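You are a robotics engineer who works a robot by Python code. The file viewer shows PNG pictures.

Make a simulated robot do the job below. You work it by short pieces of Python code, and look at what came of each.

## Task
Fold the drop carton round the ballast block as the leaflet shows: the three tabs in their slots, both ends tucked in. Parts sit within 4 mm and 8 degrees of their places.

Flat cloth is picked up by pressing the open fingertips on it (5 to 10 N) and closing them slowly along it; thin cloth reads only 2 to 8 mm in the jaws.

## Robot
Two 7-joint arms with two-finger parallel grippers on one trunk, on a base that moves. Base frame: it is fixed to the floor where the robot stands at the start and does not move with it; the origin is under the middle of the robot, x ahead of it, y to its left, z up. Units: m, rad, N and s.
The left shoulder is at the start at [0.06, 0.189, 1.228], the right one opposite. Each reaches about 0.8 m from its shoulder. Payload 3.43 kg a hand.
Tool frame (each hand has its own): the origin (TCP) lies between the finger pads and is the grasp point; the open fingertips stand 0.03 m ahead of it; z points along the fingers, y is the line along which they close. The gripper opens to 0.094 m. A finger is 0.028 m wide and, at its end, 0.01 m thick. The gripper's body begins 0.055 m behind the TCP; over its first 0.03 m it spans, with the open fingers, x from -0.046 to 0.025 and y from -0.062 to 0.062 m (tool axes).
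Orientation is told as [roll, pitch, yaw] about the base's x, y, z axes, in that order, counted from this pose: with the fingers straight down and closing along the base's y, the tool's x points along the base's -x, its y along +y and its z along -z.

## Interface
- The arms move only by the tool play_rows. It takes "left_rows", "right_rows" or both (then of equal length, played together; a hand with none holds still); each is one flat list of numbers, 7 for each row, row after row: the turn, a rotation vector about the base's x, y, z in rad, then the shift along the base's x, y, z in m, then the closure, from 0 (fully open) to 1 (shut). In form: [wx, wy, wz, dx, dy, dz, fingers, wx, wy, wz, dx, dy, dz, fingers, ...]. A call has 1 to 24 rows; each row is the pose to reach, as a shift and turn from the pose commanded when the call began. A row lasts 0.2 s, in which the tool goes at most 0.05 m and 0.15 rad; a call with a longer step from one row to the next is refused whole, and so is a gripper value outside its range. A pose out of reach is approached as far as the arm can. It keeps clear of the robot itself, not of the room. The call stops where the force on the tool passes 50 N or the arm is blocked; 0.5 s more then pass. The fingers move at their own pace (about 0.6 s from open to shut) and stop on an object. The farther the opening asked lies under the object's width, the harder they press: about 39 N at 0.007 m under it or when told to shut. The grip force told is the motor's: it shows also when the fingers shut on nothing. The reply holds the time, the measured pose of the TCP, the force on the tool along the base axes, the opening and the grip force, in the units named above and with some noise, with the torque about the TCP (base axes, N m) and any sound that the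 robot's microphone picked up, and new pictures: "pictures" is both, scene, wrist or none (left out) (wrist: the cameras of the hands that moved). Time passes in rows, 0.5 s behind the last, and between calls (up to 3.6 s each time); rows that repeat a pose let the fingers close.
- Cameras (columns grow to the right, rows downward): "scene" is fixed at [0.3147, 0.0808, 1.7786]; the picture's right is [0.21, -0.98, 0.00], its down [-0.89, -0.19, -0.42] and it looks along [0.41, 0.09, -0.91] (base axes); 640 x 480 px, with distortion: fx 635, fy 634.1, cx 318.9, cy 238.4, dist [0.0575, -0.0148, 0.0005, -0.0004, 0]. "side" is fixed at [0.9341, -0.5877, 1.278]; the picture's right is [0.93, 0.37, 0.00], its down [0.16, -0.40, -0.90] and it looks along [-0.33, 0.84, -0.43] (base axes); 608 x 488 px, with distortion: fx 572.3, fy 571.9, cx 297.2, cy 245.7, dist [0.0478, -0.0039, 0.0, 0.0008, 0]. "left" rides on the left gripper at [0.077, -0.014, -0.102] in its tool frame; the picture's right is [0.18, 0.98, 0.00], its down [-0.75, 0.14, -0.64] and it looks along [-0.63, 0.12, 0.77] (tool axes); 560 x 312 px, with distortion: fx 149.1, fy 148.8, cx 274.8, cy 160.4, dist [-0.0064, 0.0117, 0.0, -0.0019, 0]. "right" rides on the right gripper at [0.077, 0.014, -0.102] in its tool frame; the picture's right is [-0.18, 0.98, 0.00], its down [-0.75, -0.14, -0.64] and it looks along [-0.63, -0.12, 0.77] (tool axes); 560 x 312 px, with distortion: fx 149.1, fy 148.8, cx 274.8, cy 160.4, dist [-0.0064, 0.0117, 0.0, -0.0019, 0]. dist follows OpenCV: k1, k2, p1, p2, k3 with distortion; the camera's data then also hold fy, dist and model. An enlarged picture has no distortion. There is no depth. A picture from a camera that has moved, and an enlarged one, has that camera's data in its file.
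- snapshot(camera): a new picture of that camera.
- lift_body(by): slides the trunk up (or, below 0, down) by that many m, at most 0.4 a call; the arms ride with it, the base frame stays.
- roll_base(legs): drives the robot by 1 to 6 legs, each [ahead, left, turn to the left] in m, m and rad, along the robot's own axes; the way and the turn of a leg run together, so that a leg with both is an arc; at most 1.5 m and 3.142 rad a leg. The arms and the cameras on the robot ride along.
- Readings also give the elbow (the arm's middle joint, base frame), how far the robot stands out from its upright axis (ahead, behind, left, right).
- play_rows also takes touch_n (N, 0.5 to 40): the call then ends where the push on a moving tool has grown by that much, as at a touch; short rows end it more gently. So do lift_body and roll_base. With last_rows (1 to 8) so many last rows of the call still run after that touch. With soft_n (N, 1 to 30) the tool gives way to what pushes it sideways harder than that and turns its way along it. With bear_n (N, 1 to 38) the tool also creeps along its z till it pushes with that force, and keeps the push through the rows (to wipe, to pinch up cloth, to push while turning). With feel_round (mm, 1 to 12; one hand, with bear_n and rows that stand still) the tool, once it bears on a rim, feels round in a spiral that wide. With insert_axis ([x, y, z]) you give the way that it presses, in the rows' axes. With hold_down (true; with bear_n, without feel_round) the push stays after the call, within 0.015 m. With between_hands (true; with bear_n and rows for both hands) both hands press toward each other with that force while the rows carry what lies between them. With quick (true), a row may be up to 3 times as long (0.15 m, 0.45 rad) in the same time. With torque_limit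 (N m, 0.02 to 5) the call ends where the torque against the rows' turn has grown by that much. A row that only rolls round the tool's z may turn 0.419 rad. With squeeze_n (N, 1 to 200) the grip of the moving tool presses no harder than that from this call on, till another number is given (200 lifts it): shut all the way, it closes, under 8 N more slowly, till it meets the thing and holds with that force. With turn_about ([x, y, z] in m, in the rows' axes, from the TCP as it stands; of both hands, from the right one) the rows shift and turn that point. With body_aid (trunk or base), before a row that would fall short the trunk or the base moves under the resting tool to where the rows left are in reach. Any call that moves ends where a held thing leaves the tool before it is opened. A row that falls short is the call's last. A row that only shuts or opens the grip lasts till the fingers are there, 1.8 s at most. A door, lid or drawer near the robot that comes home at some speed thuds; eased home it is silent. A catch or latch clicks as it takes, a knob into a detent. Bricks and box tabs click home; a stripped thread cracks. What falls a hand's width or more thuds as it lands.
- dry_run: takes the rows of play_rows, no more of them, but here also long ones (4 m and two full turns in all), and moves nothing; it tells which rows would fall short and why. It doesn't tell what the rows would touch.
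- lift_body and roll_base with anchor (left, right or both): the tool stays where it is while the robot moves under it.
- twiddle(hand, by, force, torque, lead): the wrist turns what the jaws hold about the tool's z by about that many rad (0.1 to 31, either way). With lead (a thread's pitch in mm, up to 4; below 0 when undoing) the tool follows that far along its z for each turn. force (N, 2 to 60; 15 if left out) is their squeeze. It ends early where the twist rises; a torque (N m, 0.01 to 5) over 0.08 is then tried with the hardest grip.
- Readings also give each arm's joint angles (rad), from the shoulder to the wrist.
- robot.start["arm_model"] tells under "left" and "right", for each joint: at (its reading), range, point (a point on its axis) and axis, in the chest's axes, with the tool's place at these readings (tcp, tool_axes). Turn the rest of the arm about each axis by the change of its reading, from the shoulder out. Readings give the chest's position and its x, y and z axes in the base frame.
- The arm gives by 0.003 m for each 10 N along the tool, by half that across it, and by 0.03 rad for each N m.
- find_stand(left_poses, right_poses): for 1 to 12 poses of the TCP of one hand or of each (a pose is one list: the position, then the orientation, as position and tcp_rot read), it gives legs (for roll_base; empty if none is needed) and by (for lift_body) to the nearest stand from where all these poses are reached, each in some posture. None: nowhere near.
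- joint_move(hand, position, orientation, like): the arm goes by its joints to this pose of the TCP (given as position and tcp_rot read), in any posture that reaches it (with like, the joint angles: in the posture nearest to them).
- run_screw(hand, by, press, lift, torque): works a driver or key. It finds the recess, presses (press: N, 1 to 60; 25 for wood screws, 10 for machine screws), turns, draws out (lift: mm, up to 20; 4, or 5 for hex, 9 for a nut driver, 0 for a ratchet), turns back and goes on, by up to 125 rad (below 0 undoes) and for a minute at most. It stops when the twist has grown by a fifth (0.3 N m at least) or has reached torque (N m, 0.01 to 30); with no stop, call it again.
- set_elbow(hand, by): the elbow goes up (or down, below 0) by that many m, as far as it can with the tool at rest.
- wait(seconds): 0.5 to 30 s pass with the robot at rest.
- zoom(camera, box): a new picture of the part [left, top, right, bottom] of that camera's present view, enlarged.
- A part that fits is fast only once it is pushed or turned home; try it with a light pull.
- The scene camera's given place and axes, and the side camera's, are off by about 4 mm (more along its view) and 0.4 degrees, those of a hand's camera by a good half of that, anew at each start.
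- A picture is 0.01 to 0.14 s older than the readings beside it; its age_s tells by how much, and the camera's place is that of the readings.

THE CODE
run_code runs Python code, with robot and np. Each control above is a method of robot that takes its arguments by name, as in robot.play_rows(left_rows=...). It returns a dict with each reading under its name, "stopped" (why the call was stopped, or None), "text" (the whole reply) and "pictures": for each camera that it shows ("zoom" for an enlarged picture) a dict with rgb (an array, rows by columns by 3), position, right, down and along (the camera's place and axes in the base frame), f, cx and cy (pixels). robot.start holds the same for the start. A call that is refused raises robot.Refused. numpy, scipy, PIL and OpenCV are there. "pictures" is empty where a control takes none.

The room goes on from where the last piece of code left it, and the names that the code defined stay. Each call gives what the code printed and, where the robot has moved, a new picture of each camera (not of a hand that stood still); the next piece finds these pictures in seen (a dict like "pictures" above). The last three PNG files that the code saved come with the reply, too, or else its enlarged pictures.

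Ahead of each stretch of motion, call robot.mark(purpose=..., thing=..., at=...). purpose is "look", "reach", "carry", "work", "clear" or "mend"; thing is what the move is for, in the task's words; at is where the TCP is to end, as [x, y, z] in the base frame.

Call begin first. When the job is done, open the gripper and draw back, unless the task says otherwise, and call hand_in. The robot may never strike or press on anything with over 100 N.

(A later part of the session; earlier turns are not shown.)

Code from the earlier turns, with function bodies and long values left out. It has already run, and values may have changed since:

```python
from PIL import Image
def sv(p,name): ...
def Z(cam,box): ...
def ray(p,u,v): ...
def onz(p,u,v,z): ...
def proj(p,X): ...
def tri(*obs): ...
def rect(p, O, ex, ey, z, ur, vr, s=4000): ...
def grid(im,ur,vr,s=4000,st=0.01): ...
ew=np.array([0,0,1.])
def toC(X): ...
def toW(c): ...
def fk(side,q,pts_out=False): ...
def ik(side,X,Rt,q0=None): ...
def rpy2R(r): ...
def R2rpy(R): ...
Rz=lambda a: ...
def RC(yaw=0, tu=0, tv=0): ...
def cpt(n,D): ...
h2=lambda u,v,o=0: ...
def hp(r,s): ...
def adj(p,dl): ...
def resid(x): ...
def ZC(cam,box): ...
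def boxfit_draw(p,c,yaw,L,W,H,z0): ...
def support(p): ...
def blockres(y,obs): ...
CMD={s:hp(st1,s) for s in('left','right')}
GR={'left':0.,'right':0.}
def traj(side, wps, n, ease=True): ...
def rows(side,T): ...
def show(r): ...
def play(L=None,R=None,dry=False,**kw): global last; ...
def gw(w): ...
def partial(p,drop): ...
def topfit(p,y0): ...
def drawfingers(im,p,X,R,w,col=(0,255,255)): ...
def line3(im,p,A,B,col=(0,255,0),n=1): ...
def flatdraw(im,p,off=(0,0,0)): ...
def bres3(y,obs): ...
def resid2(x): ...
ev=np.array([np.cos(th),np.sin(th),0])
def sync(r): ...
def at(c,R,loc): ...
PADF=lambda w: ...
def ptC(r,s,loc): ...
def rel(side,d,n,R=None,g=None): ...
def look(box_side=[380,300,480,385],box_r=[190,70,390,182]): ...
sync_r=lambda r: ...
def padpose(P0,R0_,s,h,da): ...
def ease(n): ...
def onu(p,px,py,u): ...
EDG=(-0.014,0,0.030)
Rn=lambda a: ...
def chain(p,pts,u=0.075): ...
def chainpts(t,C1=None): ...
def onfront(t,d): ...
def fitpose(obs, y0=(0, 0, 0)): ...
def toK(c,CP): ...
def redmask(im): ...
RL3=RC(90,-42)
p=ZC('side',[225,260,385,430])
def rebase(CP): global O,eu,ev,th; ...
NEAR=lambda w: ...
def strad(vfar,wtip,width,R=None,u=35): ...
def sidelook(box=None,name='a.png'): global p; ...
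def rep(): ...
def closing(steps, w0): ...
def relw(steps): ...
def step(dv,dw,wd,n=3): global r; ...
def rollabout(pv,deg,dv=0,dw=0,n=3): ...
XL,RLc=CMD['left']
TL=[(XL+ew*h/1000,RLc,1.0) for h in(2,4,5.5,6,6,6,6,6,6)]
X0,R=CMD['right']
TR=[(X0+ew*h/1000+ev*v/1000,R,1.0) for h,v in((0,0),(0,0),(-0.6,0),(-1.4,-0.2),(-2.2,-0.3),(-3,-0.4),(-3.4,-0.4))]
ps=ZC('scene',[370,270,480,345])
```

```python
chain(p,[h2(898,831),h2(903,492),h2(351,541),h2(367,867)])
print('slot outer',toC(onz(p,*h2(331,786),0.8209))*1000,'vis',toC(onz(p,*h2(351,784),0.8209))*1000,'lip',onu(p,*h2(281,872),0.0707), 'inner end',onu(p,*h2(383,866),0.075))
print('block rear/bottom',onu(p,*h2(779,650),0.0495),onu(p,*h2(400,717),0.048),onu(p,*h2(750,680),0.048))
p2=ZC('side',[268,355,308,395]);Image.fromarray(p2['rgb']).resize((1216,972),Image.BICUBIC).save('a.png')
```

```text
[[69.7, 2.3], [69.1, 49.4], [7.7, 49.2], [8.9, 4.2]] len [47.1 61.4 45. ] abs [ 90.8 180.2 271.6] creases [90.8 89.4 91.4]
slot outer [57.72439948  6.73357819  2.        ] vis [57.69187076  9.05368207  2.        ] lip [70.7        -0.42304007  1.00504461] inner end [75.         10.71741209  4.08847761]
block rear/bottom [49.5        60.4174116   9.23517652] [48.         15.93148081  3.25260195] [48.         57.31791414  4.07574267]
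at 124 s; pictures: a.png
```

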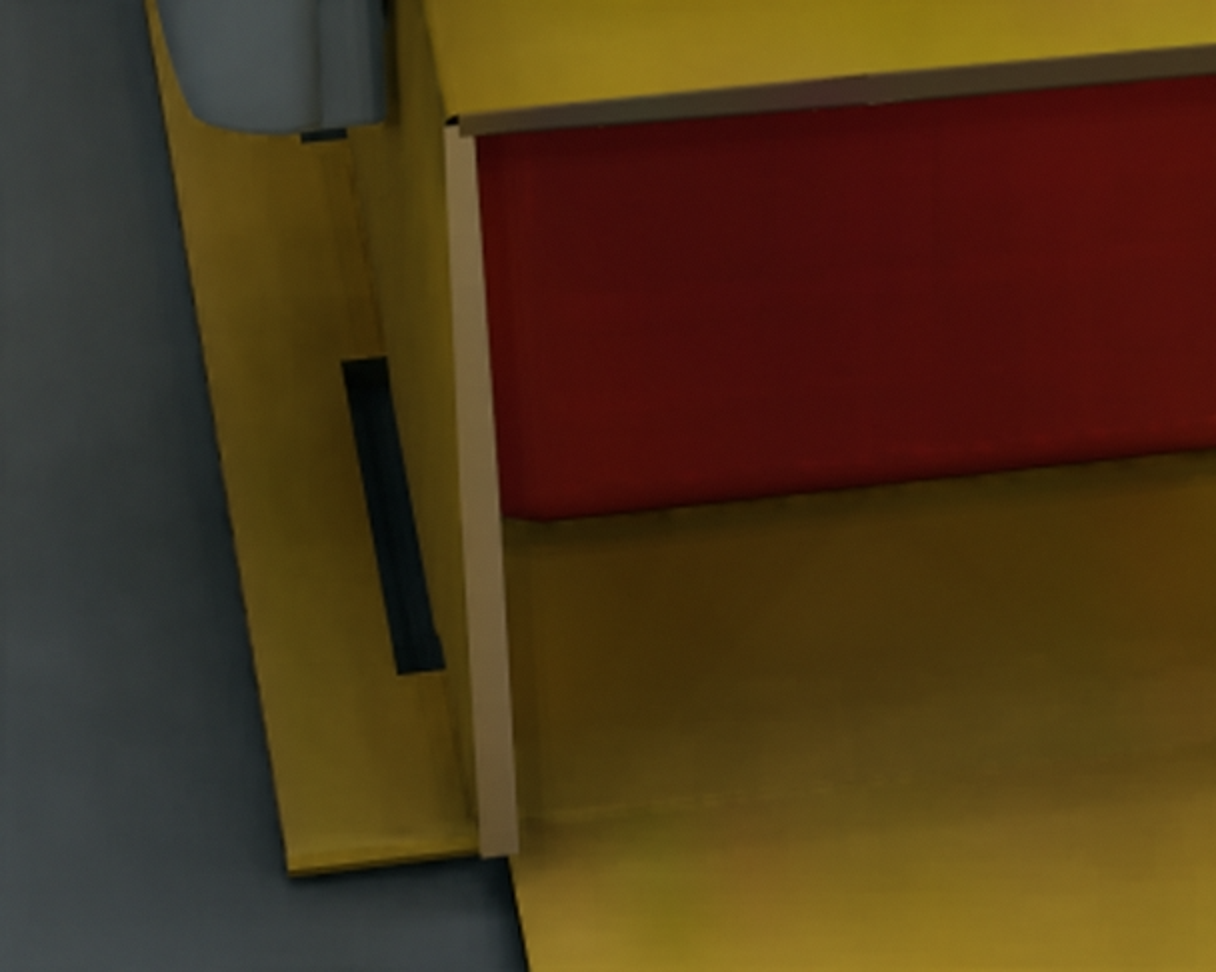

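```python
X0,R=CMD['right']
TR=[(X0+ew*h/1000+ev*v/1000,R,1.0) for h,v in((-0.8,-0.2),(-1.6,-0.4),(-2.4,-0.5),(-3.2,-0.5),(-4,-0.5),(-4.6,-0.5),(-4.6,-0.5))]
robot.mark(purpose='work',thing='tabs of the drop carton',at=list(TR[-1][0]))
r=play(R=TR);rep();sidelook([255,310,355,400])
ps=ZC('scene',[370,270,480,345]);Image.fromarray(ps['rgb']).resize((1280,960),Image.BICUBIC).save('b.png')
```

```text
stopped: None  t 125.3
left C [-52.5  29.2  89.1] cmd [-53.8  29.2  88.8] rerr 0.3 F [-0.3  1.1 -0.8] w 0.0 30.3 q [-0.136, 0.318, 1.48, 1.091, 1.421, 0.738, 0.38]
right C [38.1 38.4 60.8] cmd [36.9 37.1 57.7] rerr 0.3 F [-0.4  1.7  8.8] w 0.061 10.9 q [-0.354, 0.775, 0.527, 1.815, -1.785, 0.007, 0.586]
  | right joints allow a turn about the tool's z of: [4.189, -4.538]
far [37.9 69.7 31.6] near [38.1  8.7 30. ] left [-42.8  29.2  57.4]
at 125 s; pictures: scene, side, a.png, b.png
```

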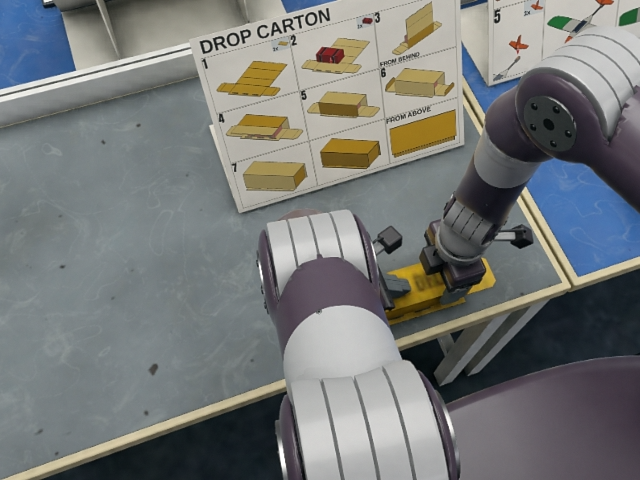

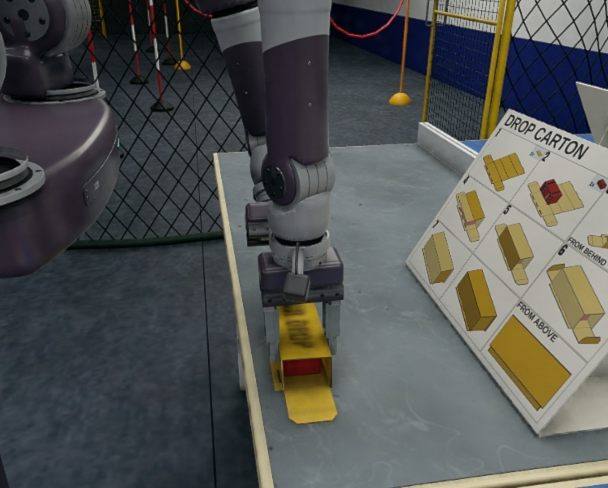

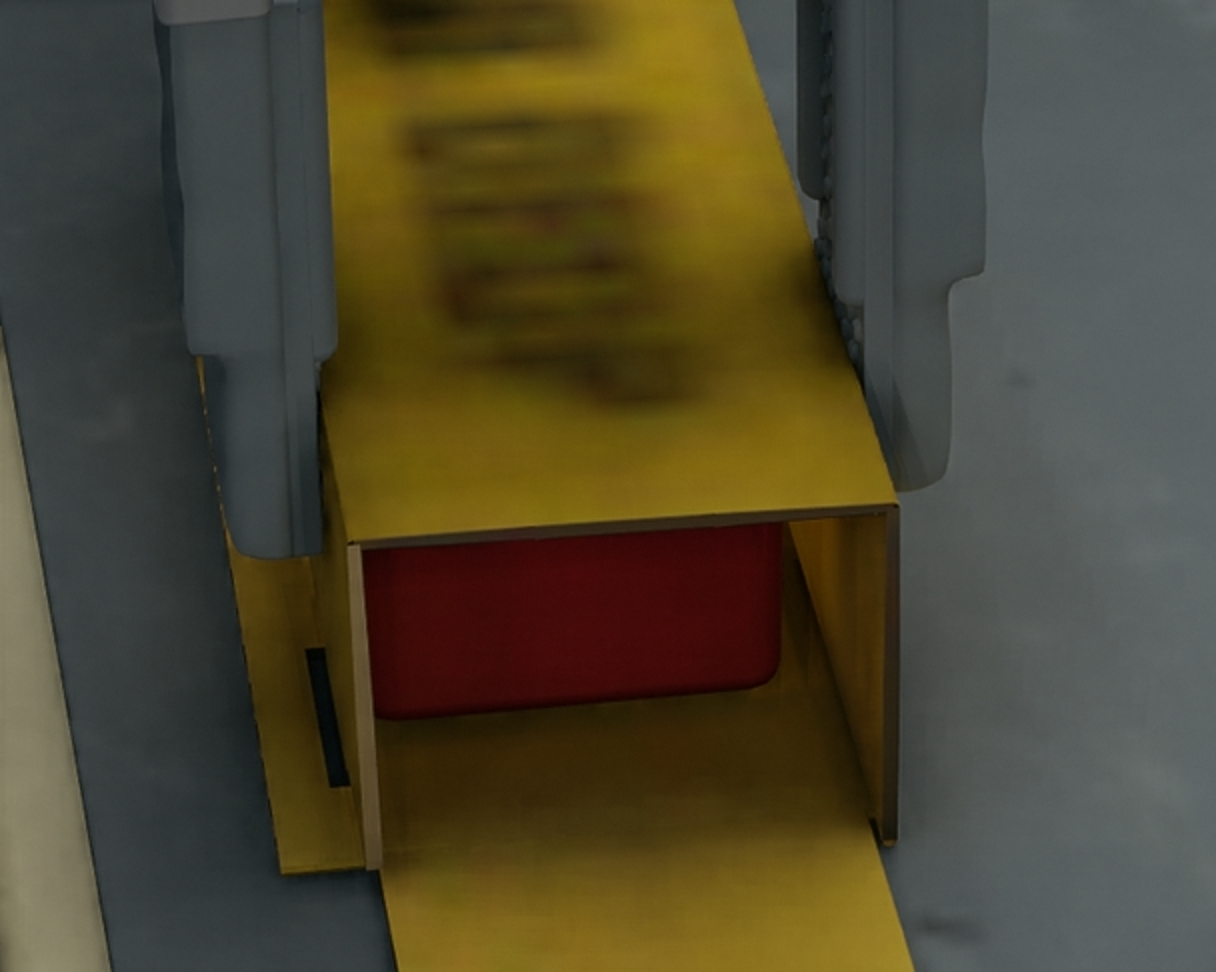

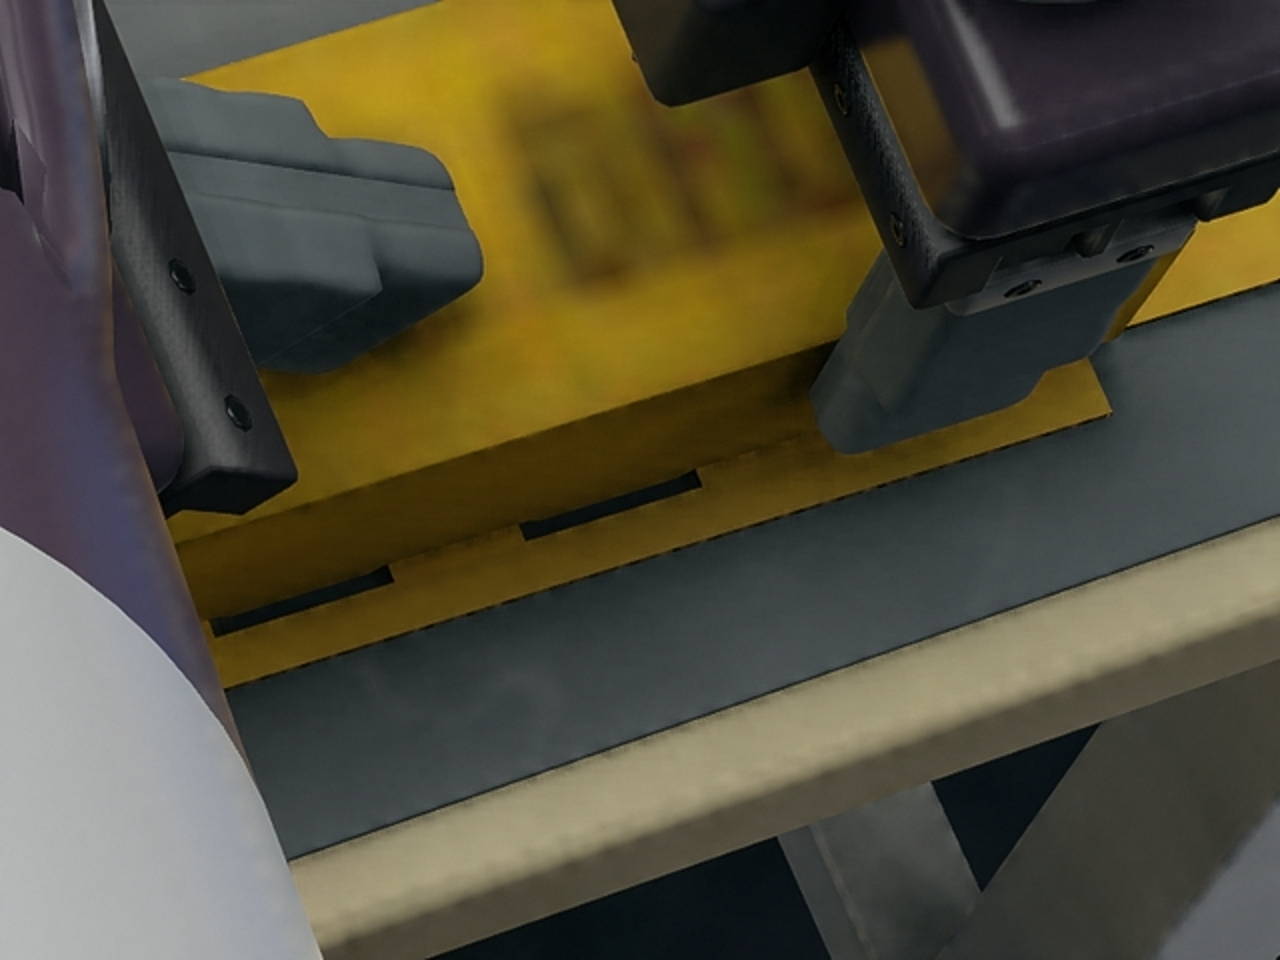

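```python
CMD['left']=hp(r,'left');e=ptC(r,'left',EDG)/1000
T=traj('left',[(at([-0.042,0.0225,0.054],RL3,EDG),RL3,1.0),(at([-0.042,0.022,0.046],RL3,EDG),RL3,1.0)],9)
robot.mark(purpose='work',thing='tabs of the drop carton',at=list(at([-0.042,0.022,0.049],RL3,EDG)))
r=play(L=T,touch_n=3);rep();sidelook([255,310,355,400])
r2=robot.wait(seconds=0.6);print(r2['left_mean force'],r2['right_mean force'])
```

```text
stopped: stopped in row 8 (left hand): the force on the tool changed by as much as was asked; the commanded pose now lies on the row's line, as far along as the tool got  t 127.5
left C [-51.7  22.9  81. ] cmd [-51.7  22.9  81. ] rerr 0.0 F [-0.2 -0.2  0.2] w 0.0 29.9 q [-0.141, 0.346, 1.48, 1.1, 1.464, 0.733, 0.328]
right C [38.2 38.7 60.9] cmd [36.9 37.1 57.7] rerr 0.2 F [-0.5  0.7 -0.1] w 0.061 9.9 q [-0.354, 0.778, 0.531, 1.812, -1.784, 0.007, 0.586]
  | left joints allow a turn about the tool's z of: [3.316, -3.142]
  | stopped in row 8 (left hand): the force on the tool changed by as much as was asked; the commanded pose now lies on the row's line, as far along as the tool got
far [38.1 69.9 31.6] near [38.2  8.9 30.2] left [-42.   23.   49.3]
[0.33, 0.11, 0.75] [0.56, 1.1, -0.58]
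at 128 s; pictures: scene, left, side, a.png
```

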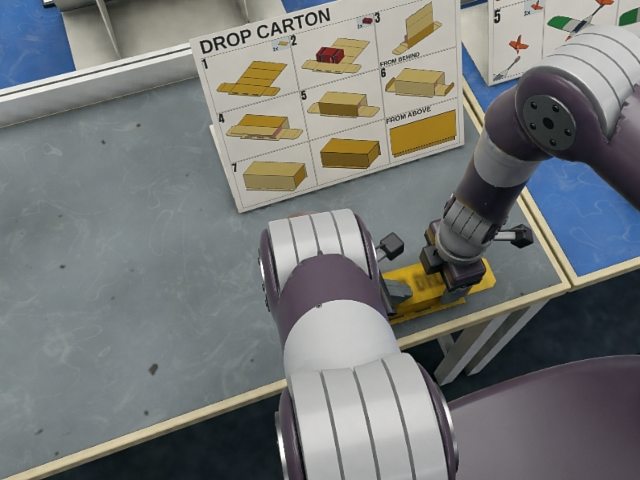

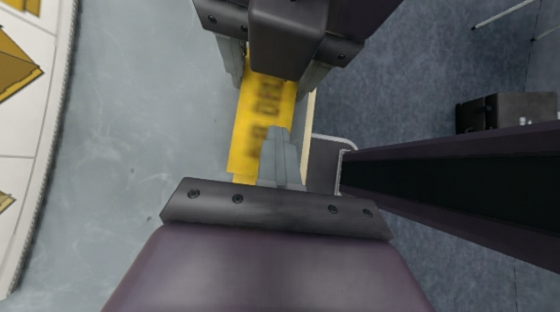

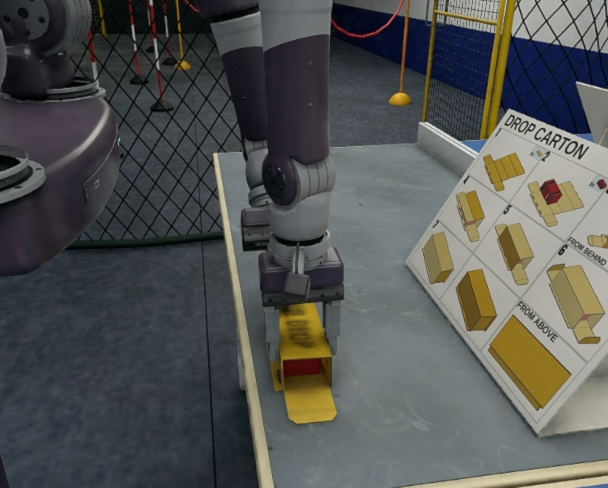

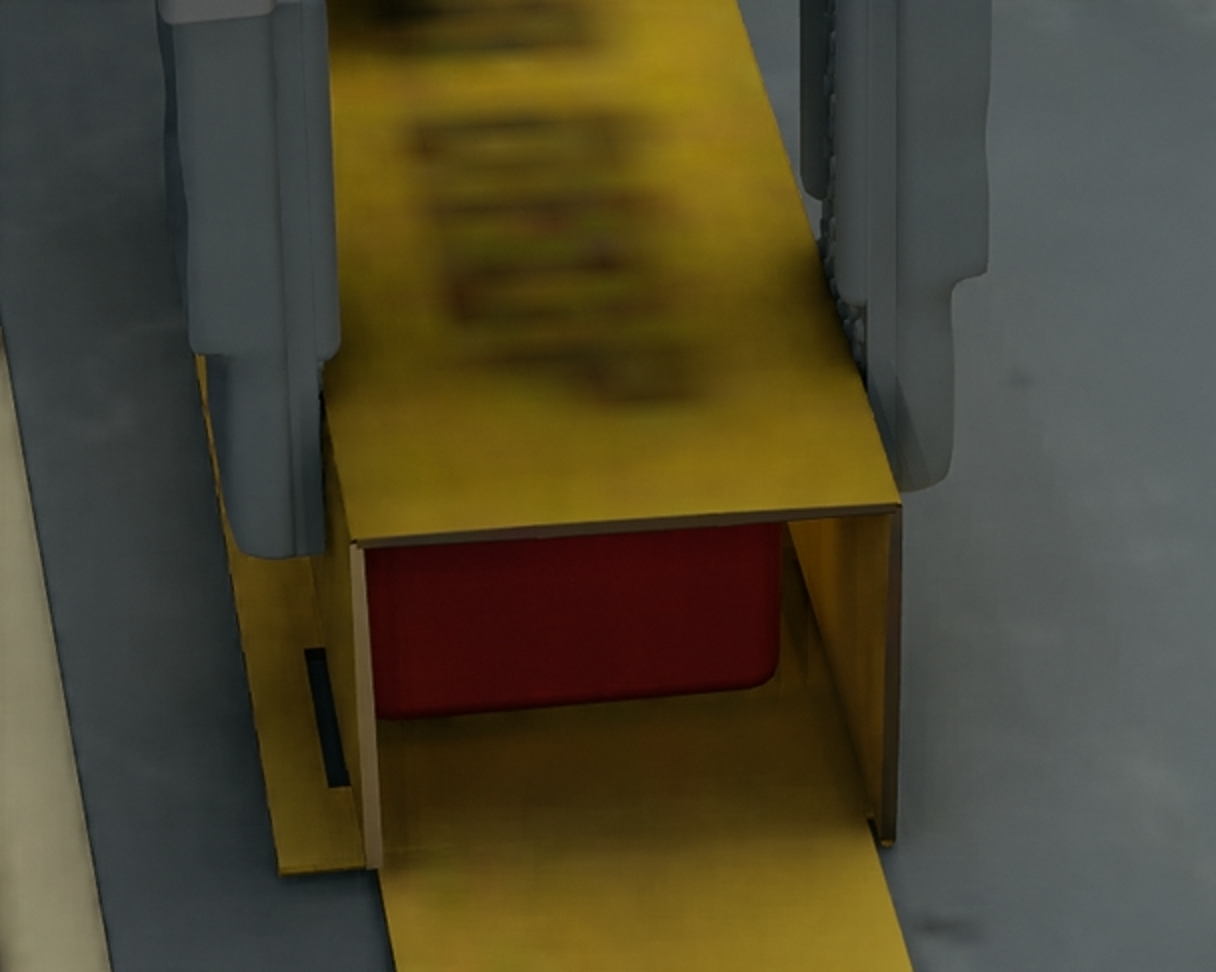

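```python
sync(r2)
XL,RLc=CMD['left'];X0,R=CMD['right']
hs=(-0.5,-0.9,-0.9,-0.9,-1.2,-2,-2.8,-3.4,-3.4,-3.4);gs=[1.0]*3+[gw(0.0643)]*7
TL=[(XL+ew*h/1000,RLc,1.0) for h in hs];TR=[(X0,R,g) for g in gs]
robot.mark(purpose='work',thing='tabs of the drop carton',at=list(TL[-1][0]))
r=play(L=TL,R=TR);rep();sidelook([255,310,355,400])
ps=ZC('scene',[370,270,480,345]);Image.fromarray(ps['rgb']).resize((1280,960),Image.BICUBIC).save('b.png')
```

```text
stopped: None  t 130.2
left C [-52.8  24.2  81.3] cmd [-51.5  22.7  77.7] rerr 0.5 F [ 2.4  1.4 10.8] w 0.0 29.6 q [-0.138, 0.347, 1.487, 1.093, 1.478, 0.733, 0.314]
right C [37.2 37.1 60.1] cmd [38.3 38.6 61.1] rerr 0.1 F [0.3 0.7 0.5] w 0.0668 0.1 q [-0.353, 0.773, 0.545, 1.799, -1.784, 0.007, 0.586]
  | left_mean force: [1.59, -1.6, 11.07]
  | right_mean force: [-0.22, 0.06, -0.31]
  | left joints allow a turn about the tool's z of: [3.316, -3.142]
  | right joints allow a turn about the tool's z of: [4.189, -4.538]
far [37.1 71.3 31. ] near [37.2  4.5 29.2] left [-43.   24.5  49.7]
at 130 s; pictures: scene, right, side, a.png, b.png
```

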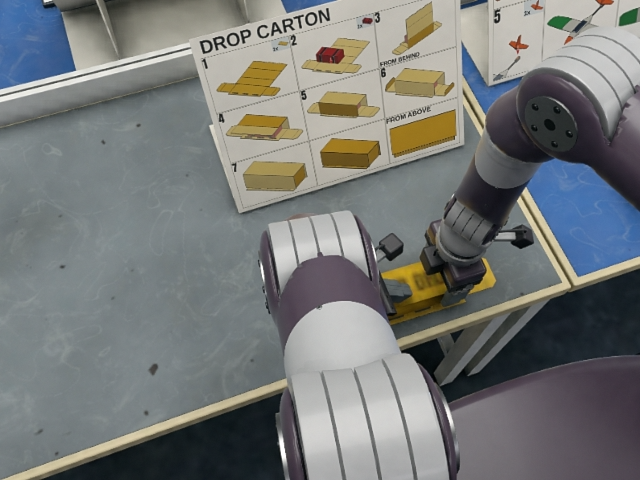

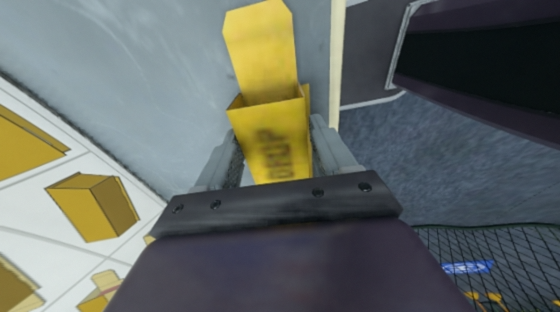

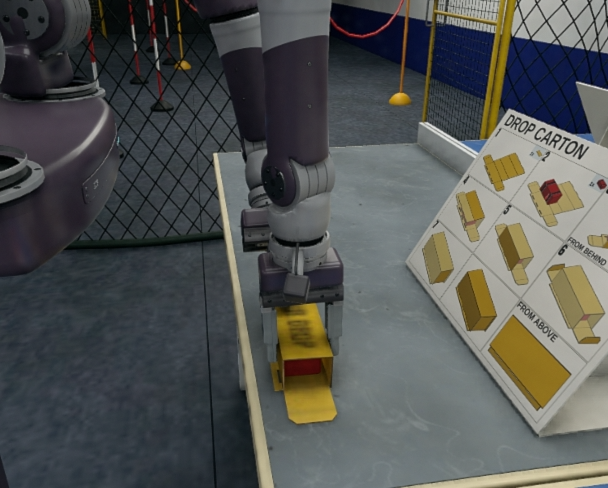

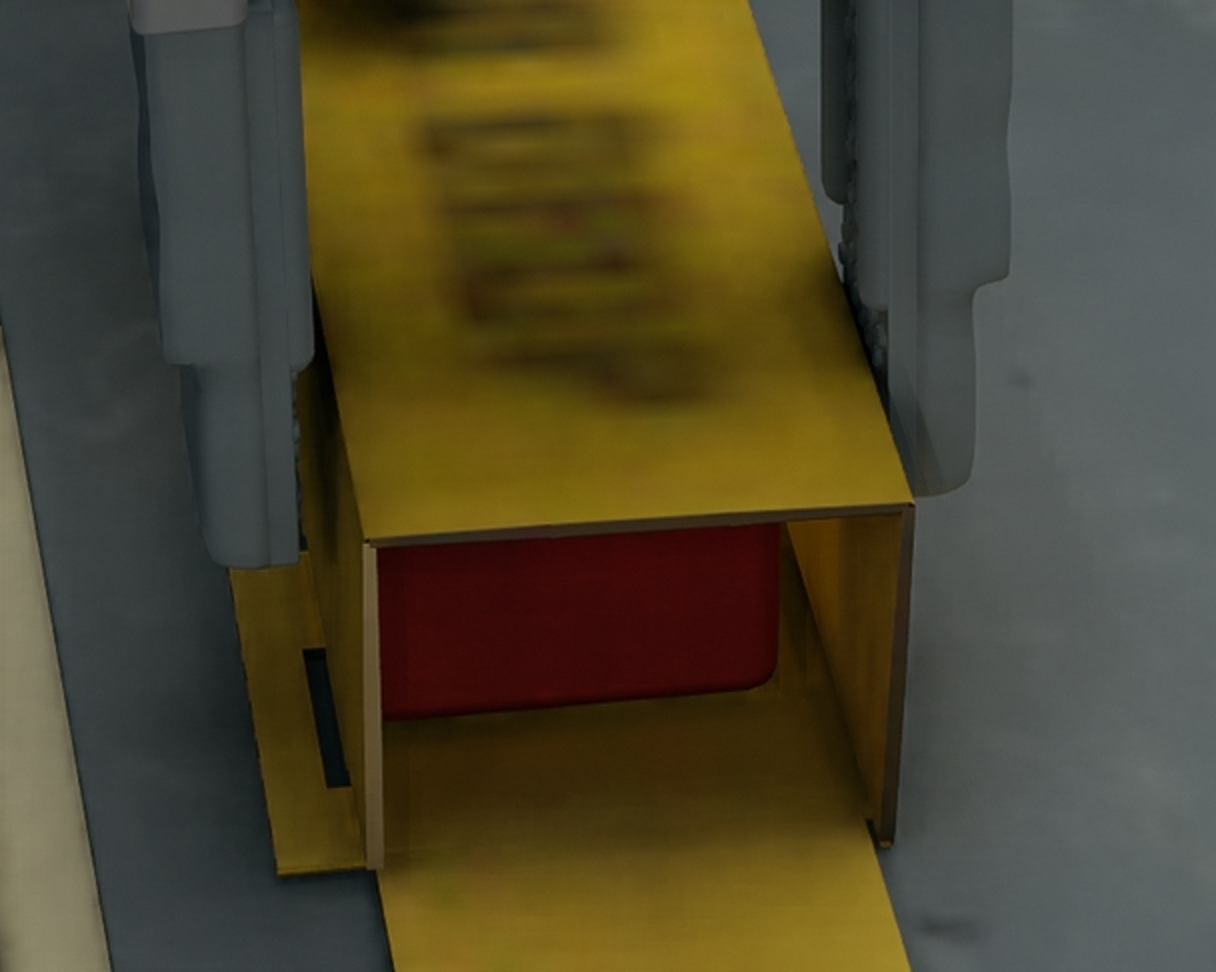

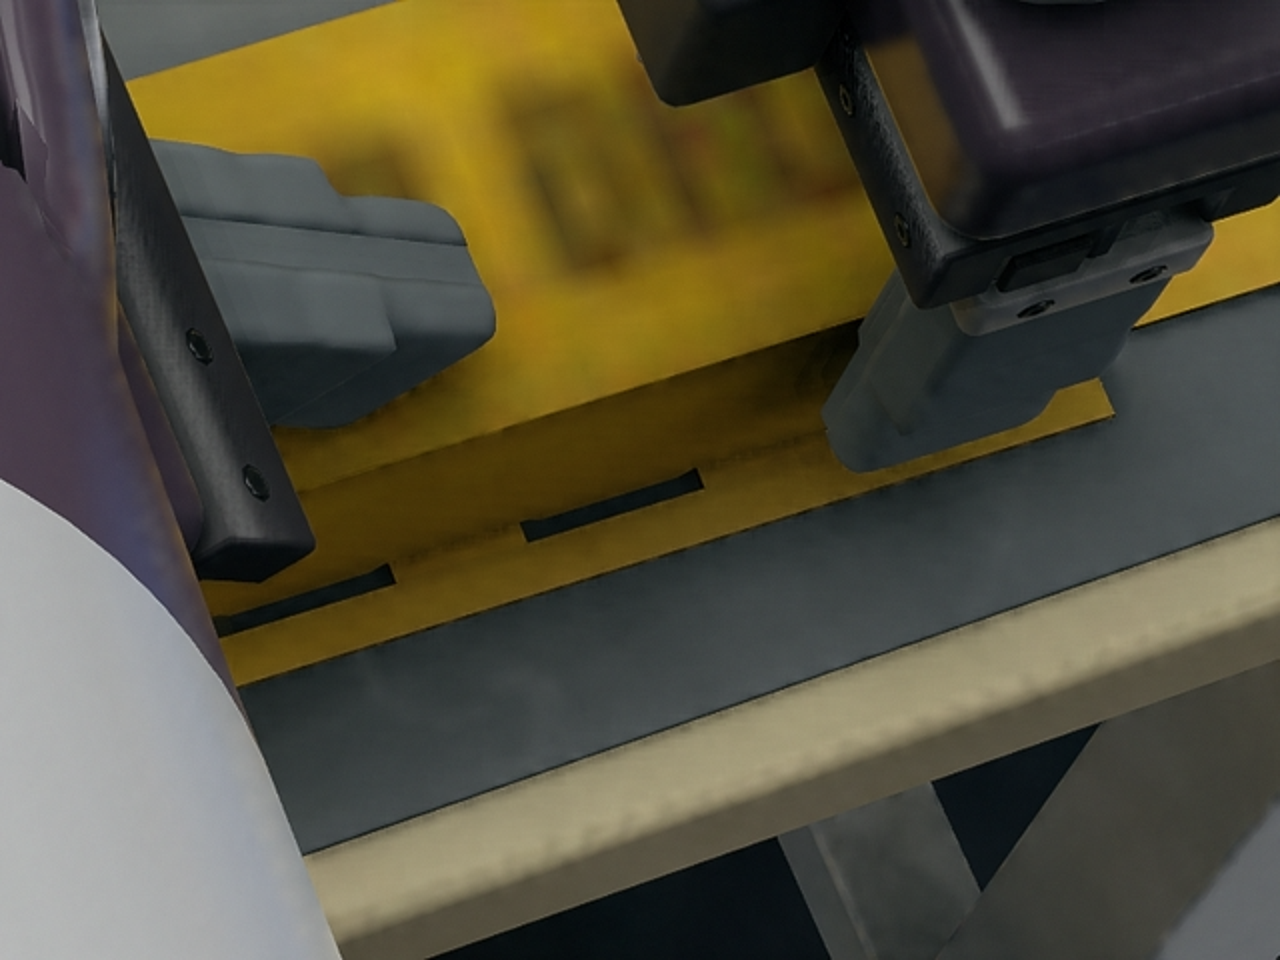

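```python
XL,RLc=CMD['left'];X0,R=CMD['right']
hs=(0,0,0.4,0.8,1.2,1.5,1.8,2.0,2.2,2.4,2.6,2.6,2.6,2.6)
TL=[(XL+ew*h/1000,RLc,1.0) for h in hs];TR=[(X0,R,gw(0.0633)) for h in hs]
robot.mark(purpose='work',thing='tabs of the drop carton',at=list(TL[-1][0]))
r=play(L=TL,R=TR);rep();sidelook([255,310,355,400])
ps=ZC('scene',[370,270,480,345]);Image.fromarray(ps['rgb']).resize((1280,960),Image.BICUBIC).save('b.png')
```

```text
stopped: None  t 133.1
left C [-52.6  23.5  81.6] cmd [-51.5  22.7  80.3] rerr 0.7 F [-0.8  0.9  2.8] w 0.0 29.9 q [-0.143, 0.339, 1.487, 1.101, 1.478, 0.724, 0.321]
right C [36.7 37.8 60.8] cmd [38.3 38.6 61.1] rerr 0.0 F [ 1.3 -0.9 -0.7] w 0.0612 5.5 q [-0.354, 0.789, 0.515, 1.817, -1.782, 0.007, 0.585]
  | left_mean force: [-0.44, 0.96, 2.04]
  | right_mean force: [0.22, -0.65, -0.36]
  | left joints allow a turn about the tool's z of: [3.316, -3.142]
  | right joints allow a turn about the tool's z of: [4.189, -4.538]
far [36.6 69.1 31.5] near [36.7  8.  30.1] left [-43.1  23.8  49.9]
at 133 s; pictures: scene, right, side, a.png, b.png
```

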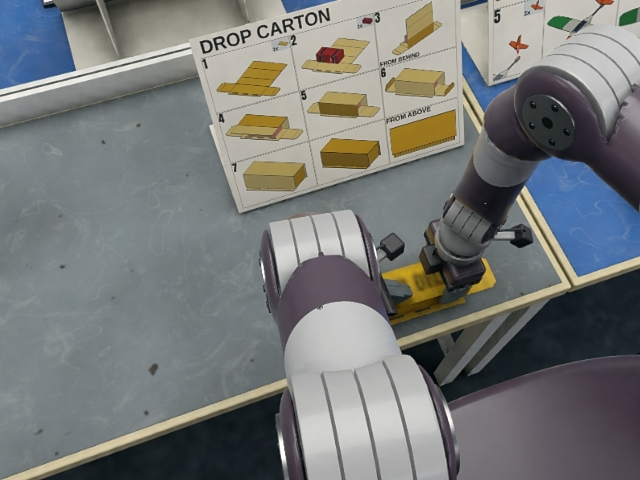

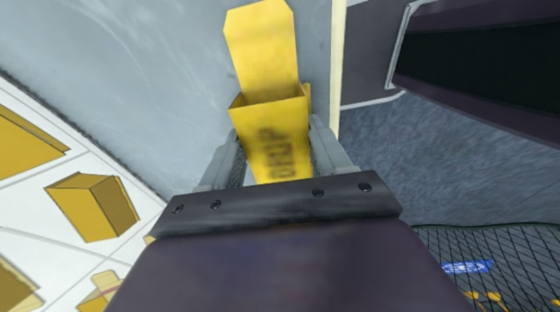

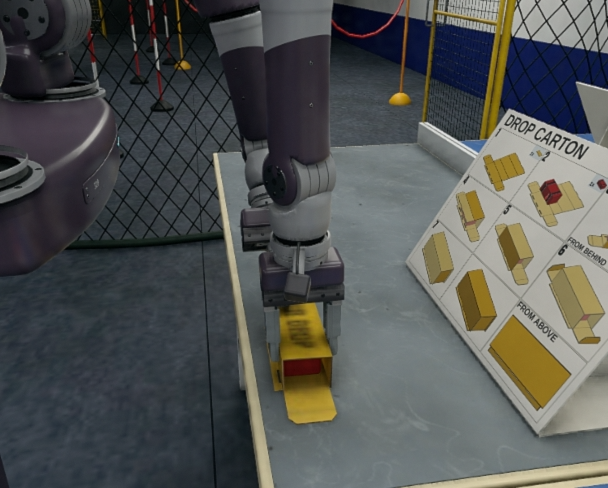

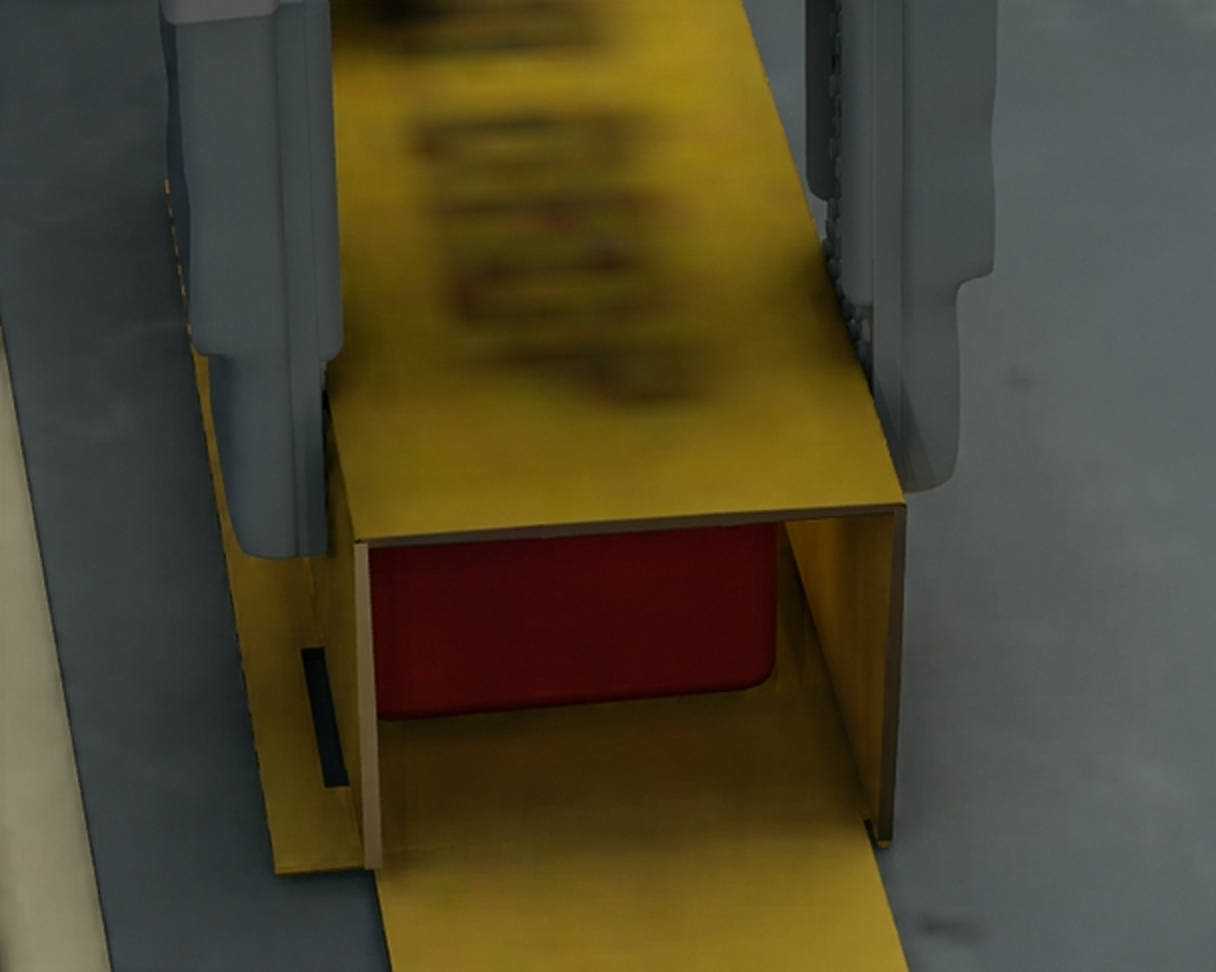

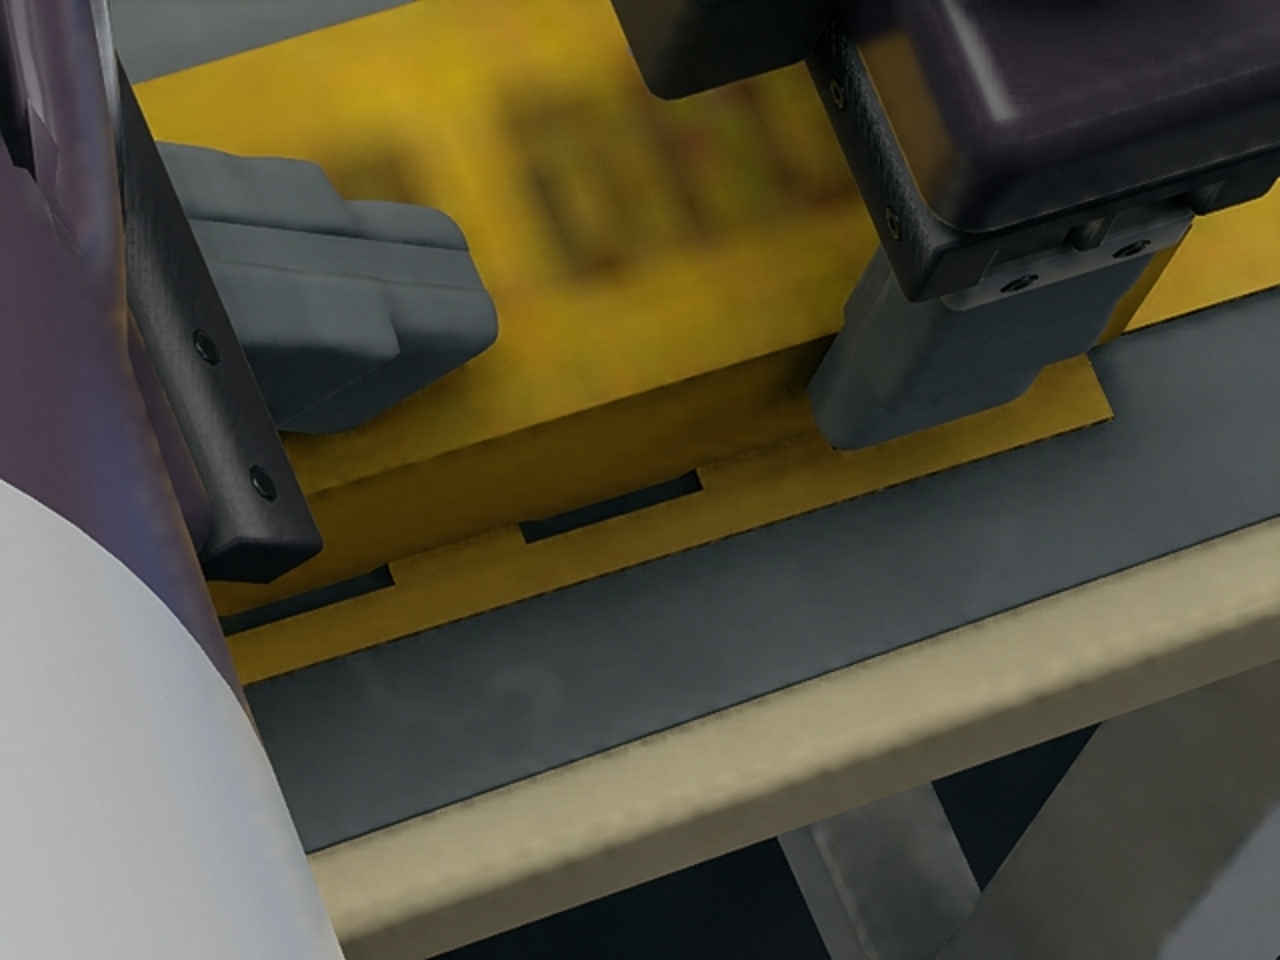

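```python
import inspect
print(CMD, GR)
print(r['text'])
sidelook([255,310,355,400])
```

```text
{'left': (array([0.6625, 0.0374, 0.8992]), array([[ 0.38216748, -0.85880581,  0.34117531],
       [-0.63581513, -0.51228783, -0.57732166],
       [ 0.67058716,  0.00370914, -0.74182148]])), 'right': (array([ 0.7207, -0.0329,  0.88  ]), array([[ 0.49531822, -0.86849582,  0.01936152],
       [-0.86870643, -0.49511526,  0.01449193],
       [-0.003     , -0.02399759, -0.99970752]]))} {'left': 1.0, 'right': 0.32659574468085106}
time: 133.1
left_position: [0.6626, 0.0387, 0.9005]
left_tcp_rot: [-0.003, 0.73, 2.116]
left_force: [0.4, 1.1, 2.8]
left_mean force: [-0.44, 0.96, 2.04]
left_moment: [0.04, 0.04, 0.0]
left_width: 0.0
left_gripper_force: 29.9
left_joint angles: [-0.143, 0.339, 1.487, 1.101, 1.478, 0.724, 0.321]
left_elbow: [0.5045, 0.1202, 1.3095]
right_position: [0.7192, -0.0319, 0.8797]
right_tcp_rot: [-0.024, -0.003, 2.089]
right_force: [-0.1, -1.6, -0.7]
right_mean force: [0.22, -0.65, -0.36]
right_moment: [0.02, 0.0, -0.03]
right_width: 0.0612
right_gripper_force: 5.5
right_joint angles: [-0.354, 0.789, 0.515, 1.817, -1.782, 0.007, 0.585]
right_elbow: [0.6919, -0.0671, 1.355]
left joints allow a turn about the tool's z of: [3.316, -3.142]
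right joints allow a turn about the tool's z of: [4.189, -4.538]
trunk travel left (down, up): [-0.807, 0.183]
robot x, y, heading: [0.3695, -0.1472, 0.539]
stands out: [0.415, 0.248, 0.266, 0.273]
chest position: [0.3708, -0.1479, 1.2344]
chest axes: [[0.8582, 0.5132, -0.0015], [-0.5132, 0.8582, -0.0002], [0.0012, 0.0009, 1.0]]
at 133 s; pictures: a.png
```

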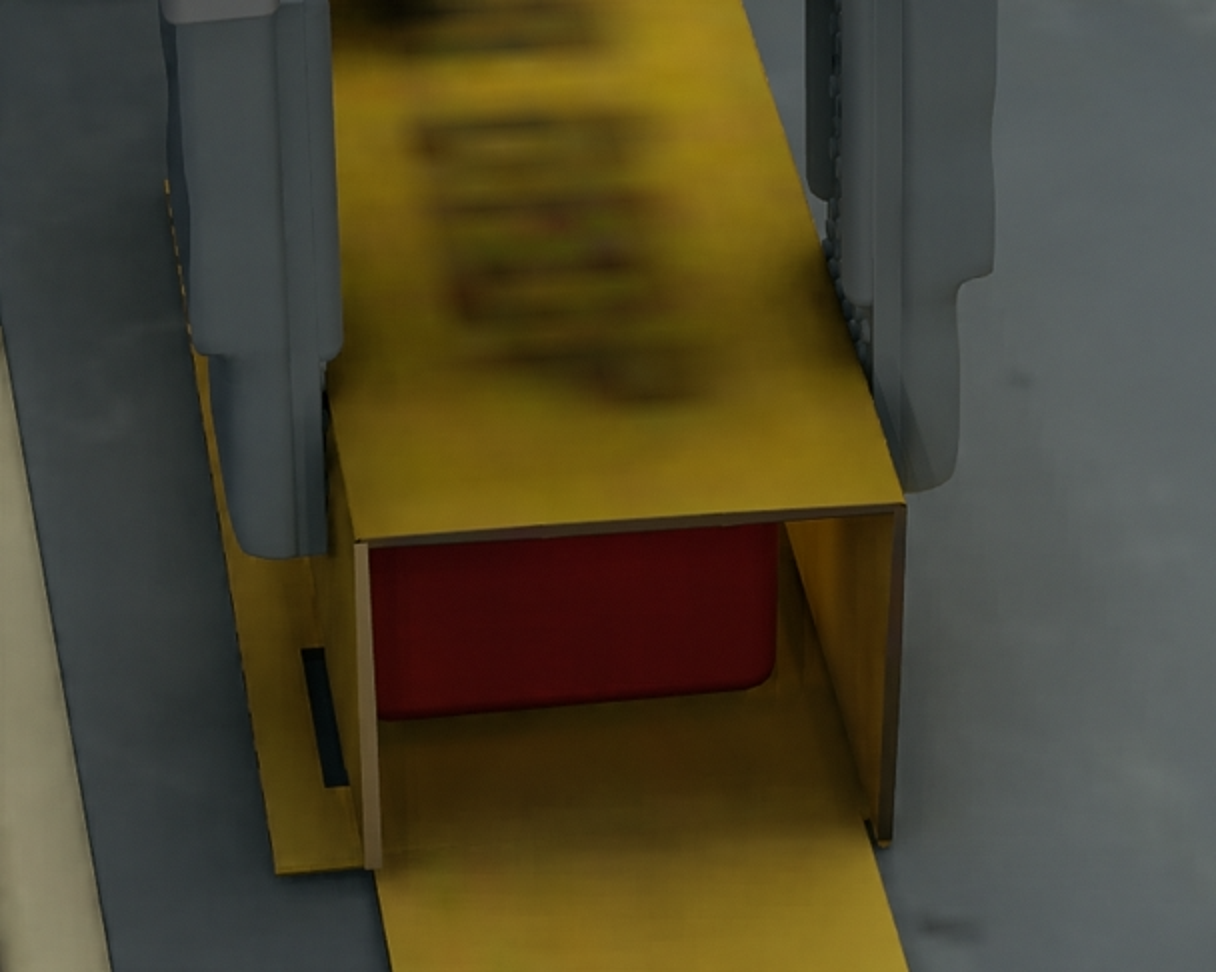

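```python
robot.mark(purpose='work',thing='front wall tabs into their slots',at=list(CMD['right'][0]-0.002*ev))
L=rel('left',[0,-0.0015,-0.0003],4);Rr=rel('right',[0,-0.0025,0],4)
r=play(L=L+[L[-1]],R=Rr+[Rr[-1]]);rep();sidelook([255,310,355,400])
q=ZC('scene',[370,270,480,345]);Image.fromarray(q['rgb']).resize((1216,912),Image.BICUBIC).save('b.png')
```

```text
stopped: None  t 134.8
left C [-54.1  19.9  81. ] cmd [-51.5  21.2  80. ] rerr 0.6 F [ 0.3 -0.2 -0.2] w 0.0 30.3 q [-0.143, 0.363, 1.452, 1.138, 1.508, 0.723, 0.283]
right C [38.3 34.6 60.5] cmd [38.3 36.1 61.1] rerr 0.3 F [-1.3  1.1 -0.6] w 0.0636 3.0 q [-0.358, 0.757, 0.579, 1.784, -1.782, 0.009, 0.585]
  | left joints allow a turn about the tool's z of: [3.316, -3.142]
  | right joints allow a turn about the tool's z of: [4.189, -4.538]
  | heard: click, click, click
far [38.1 67.1 31.2] near [38.5  3.5 29.8] left [-44.5  20.2  49.3]
at 135 s; pictures: scene, side, a.png, b.png
```

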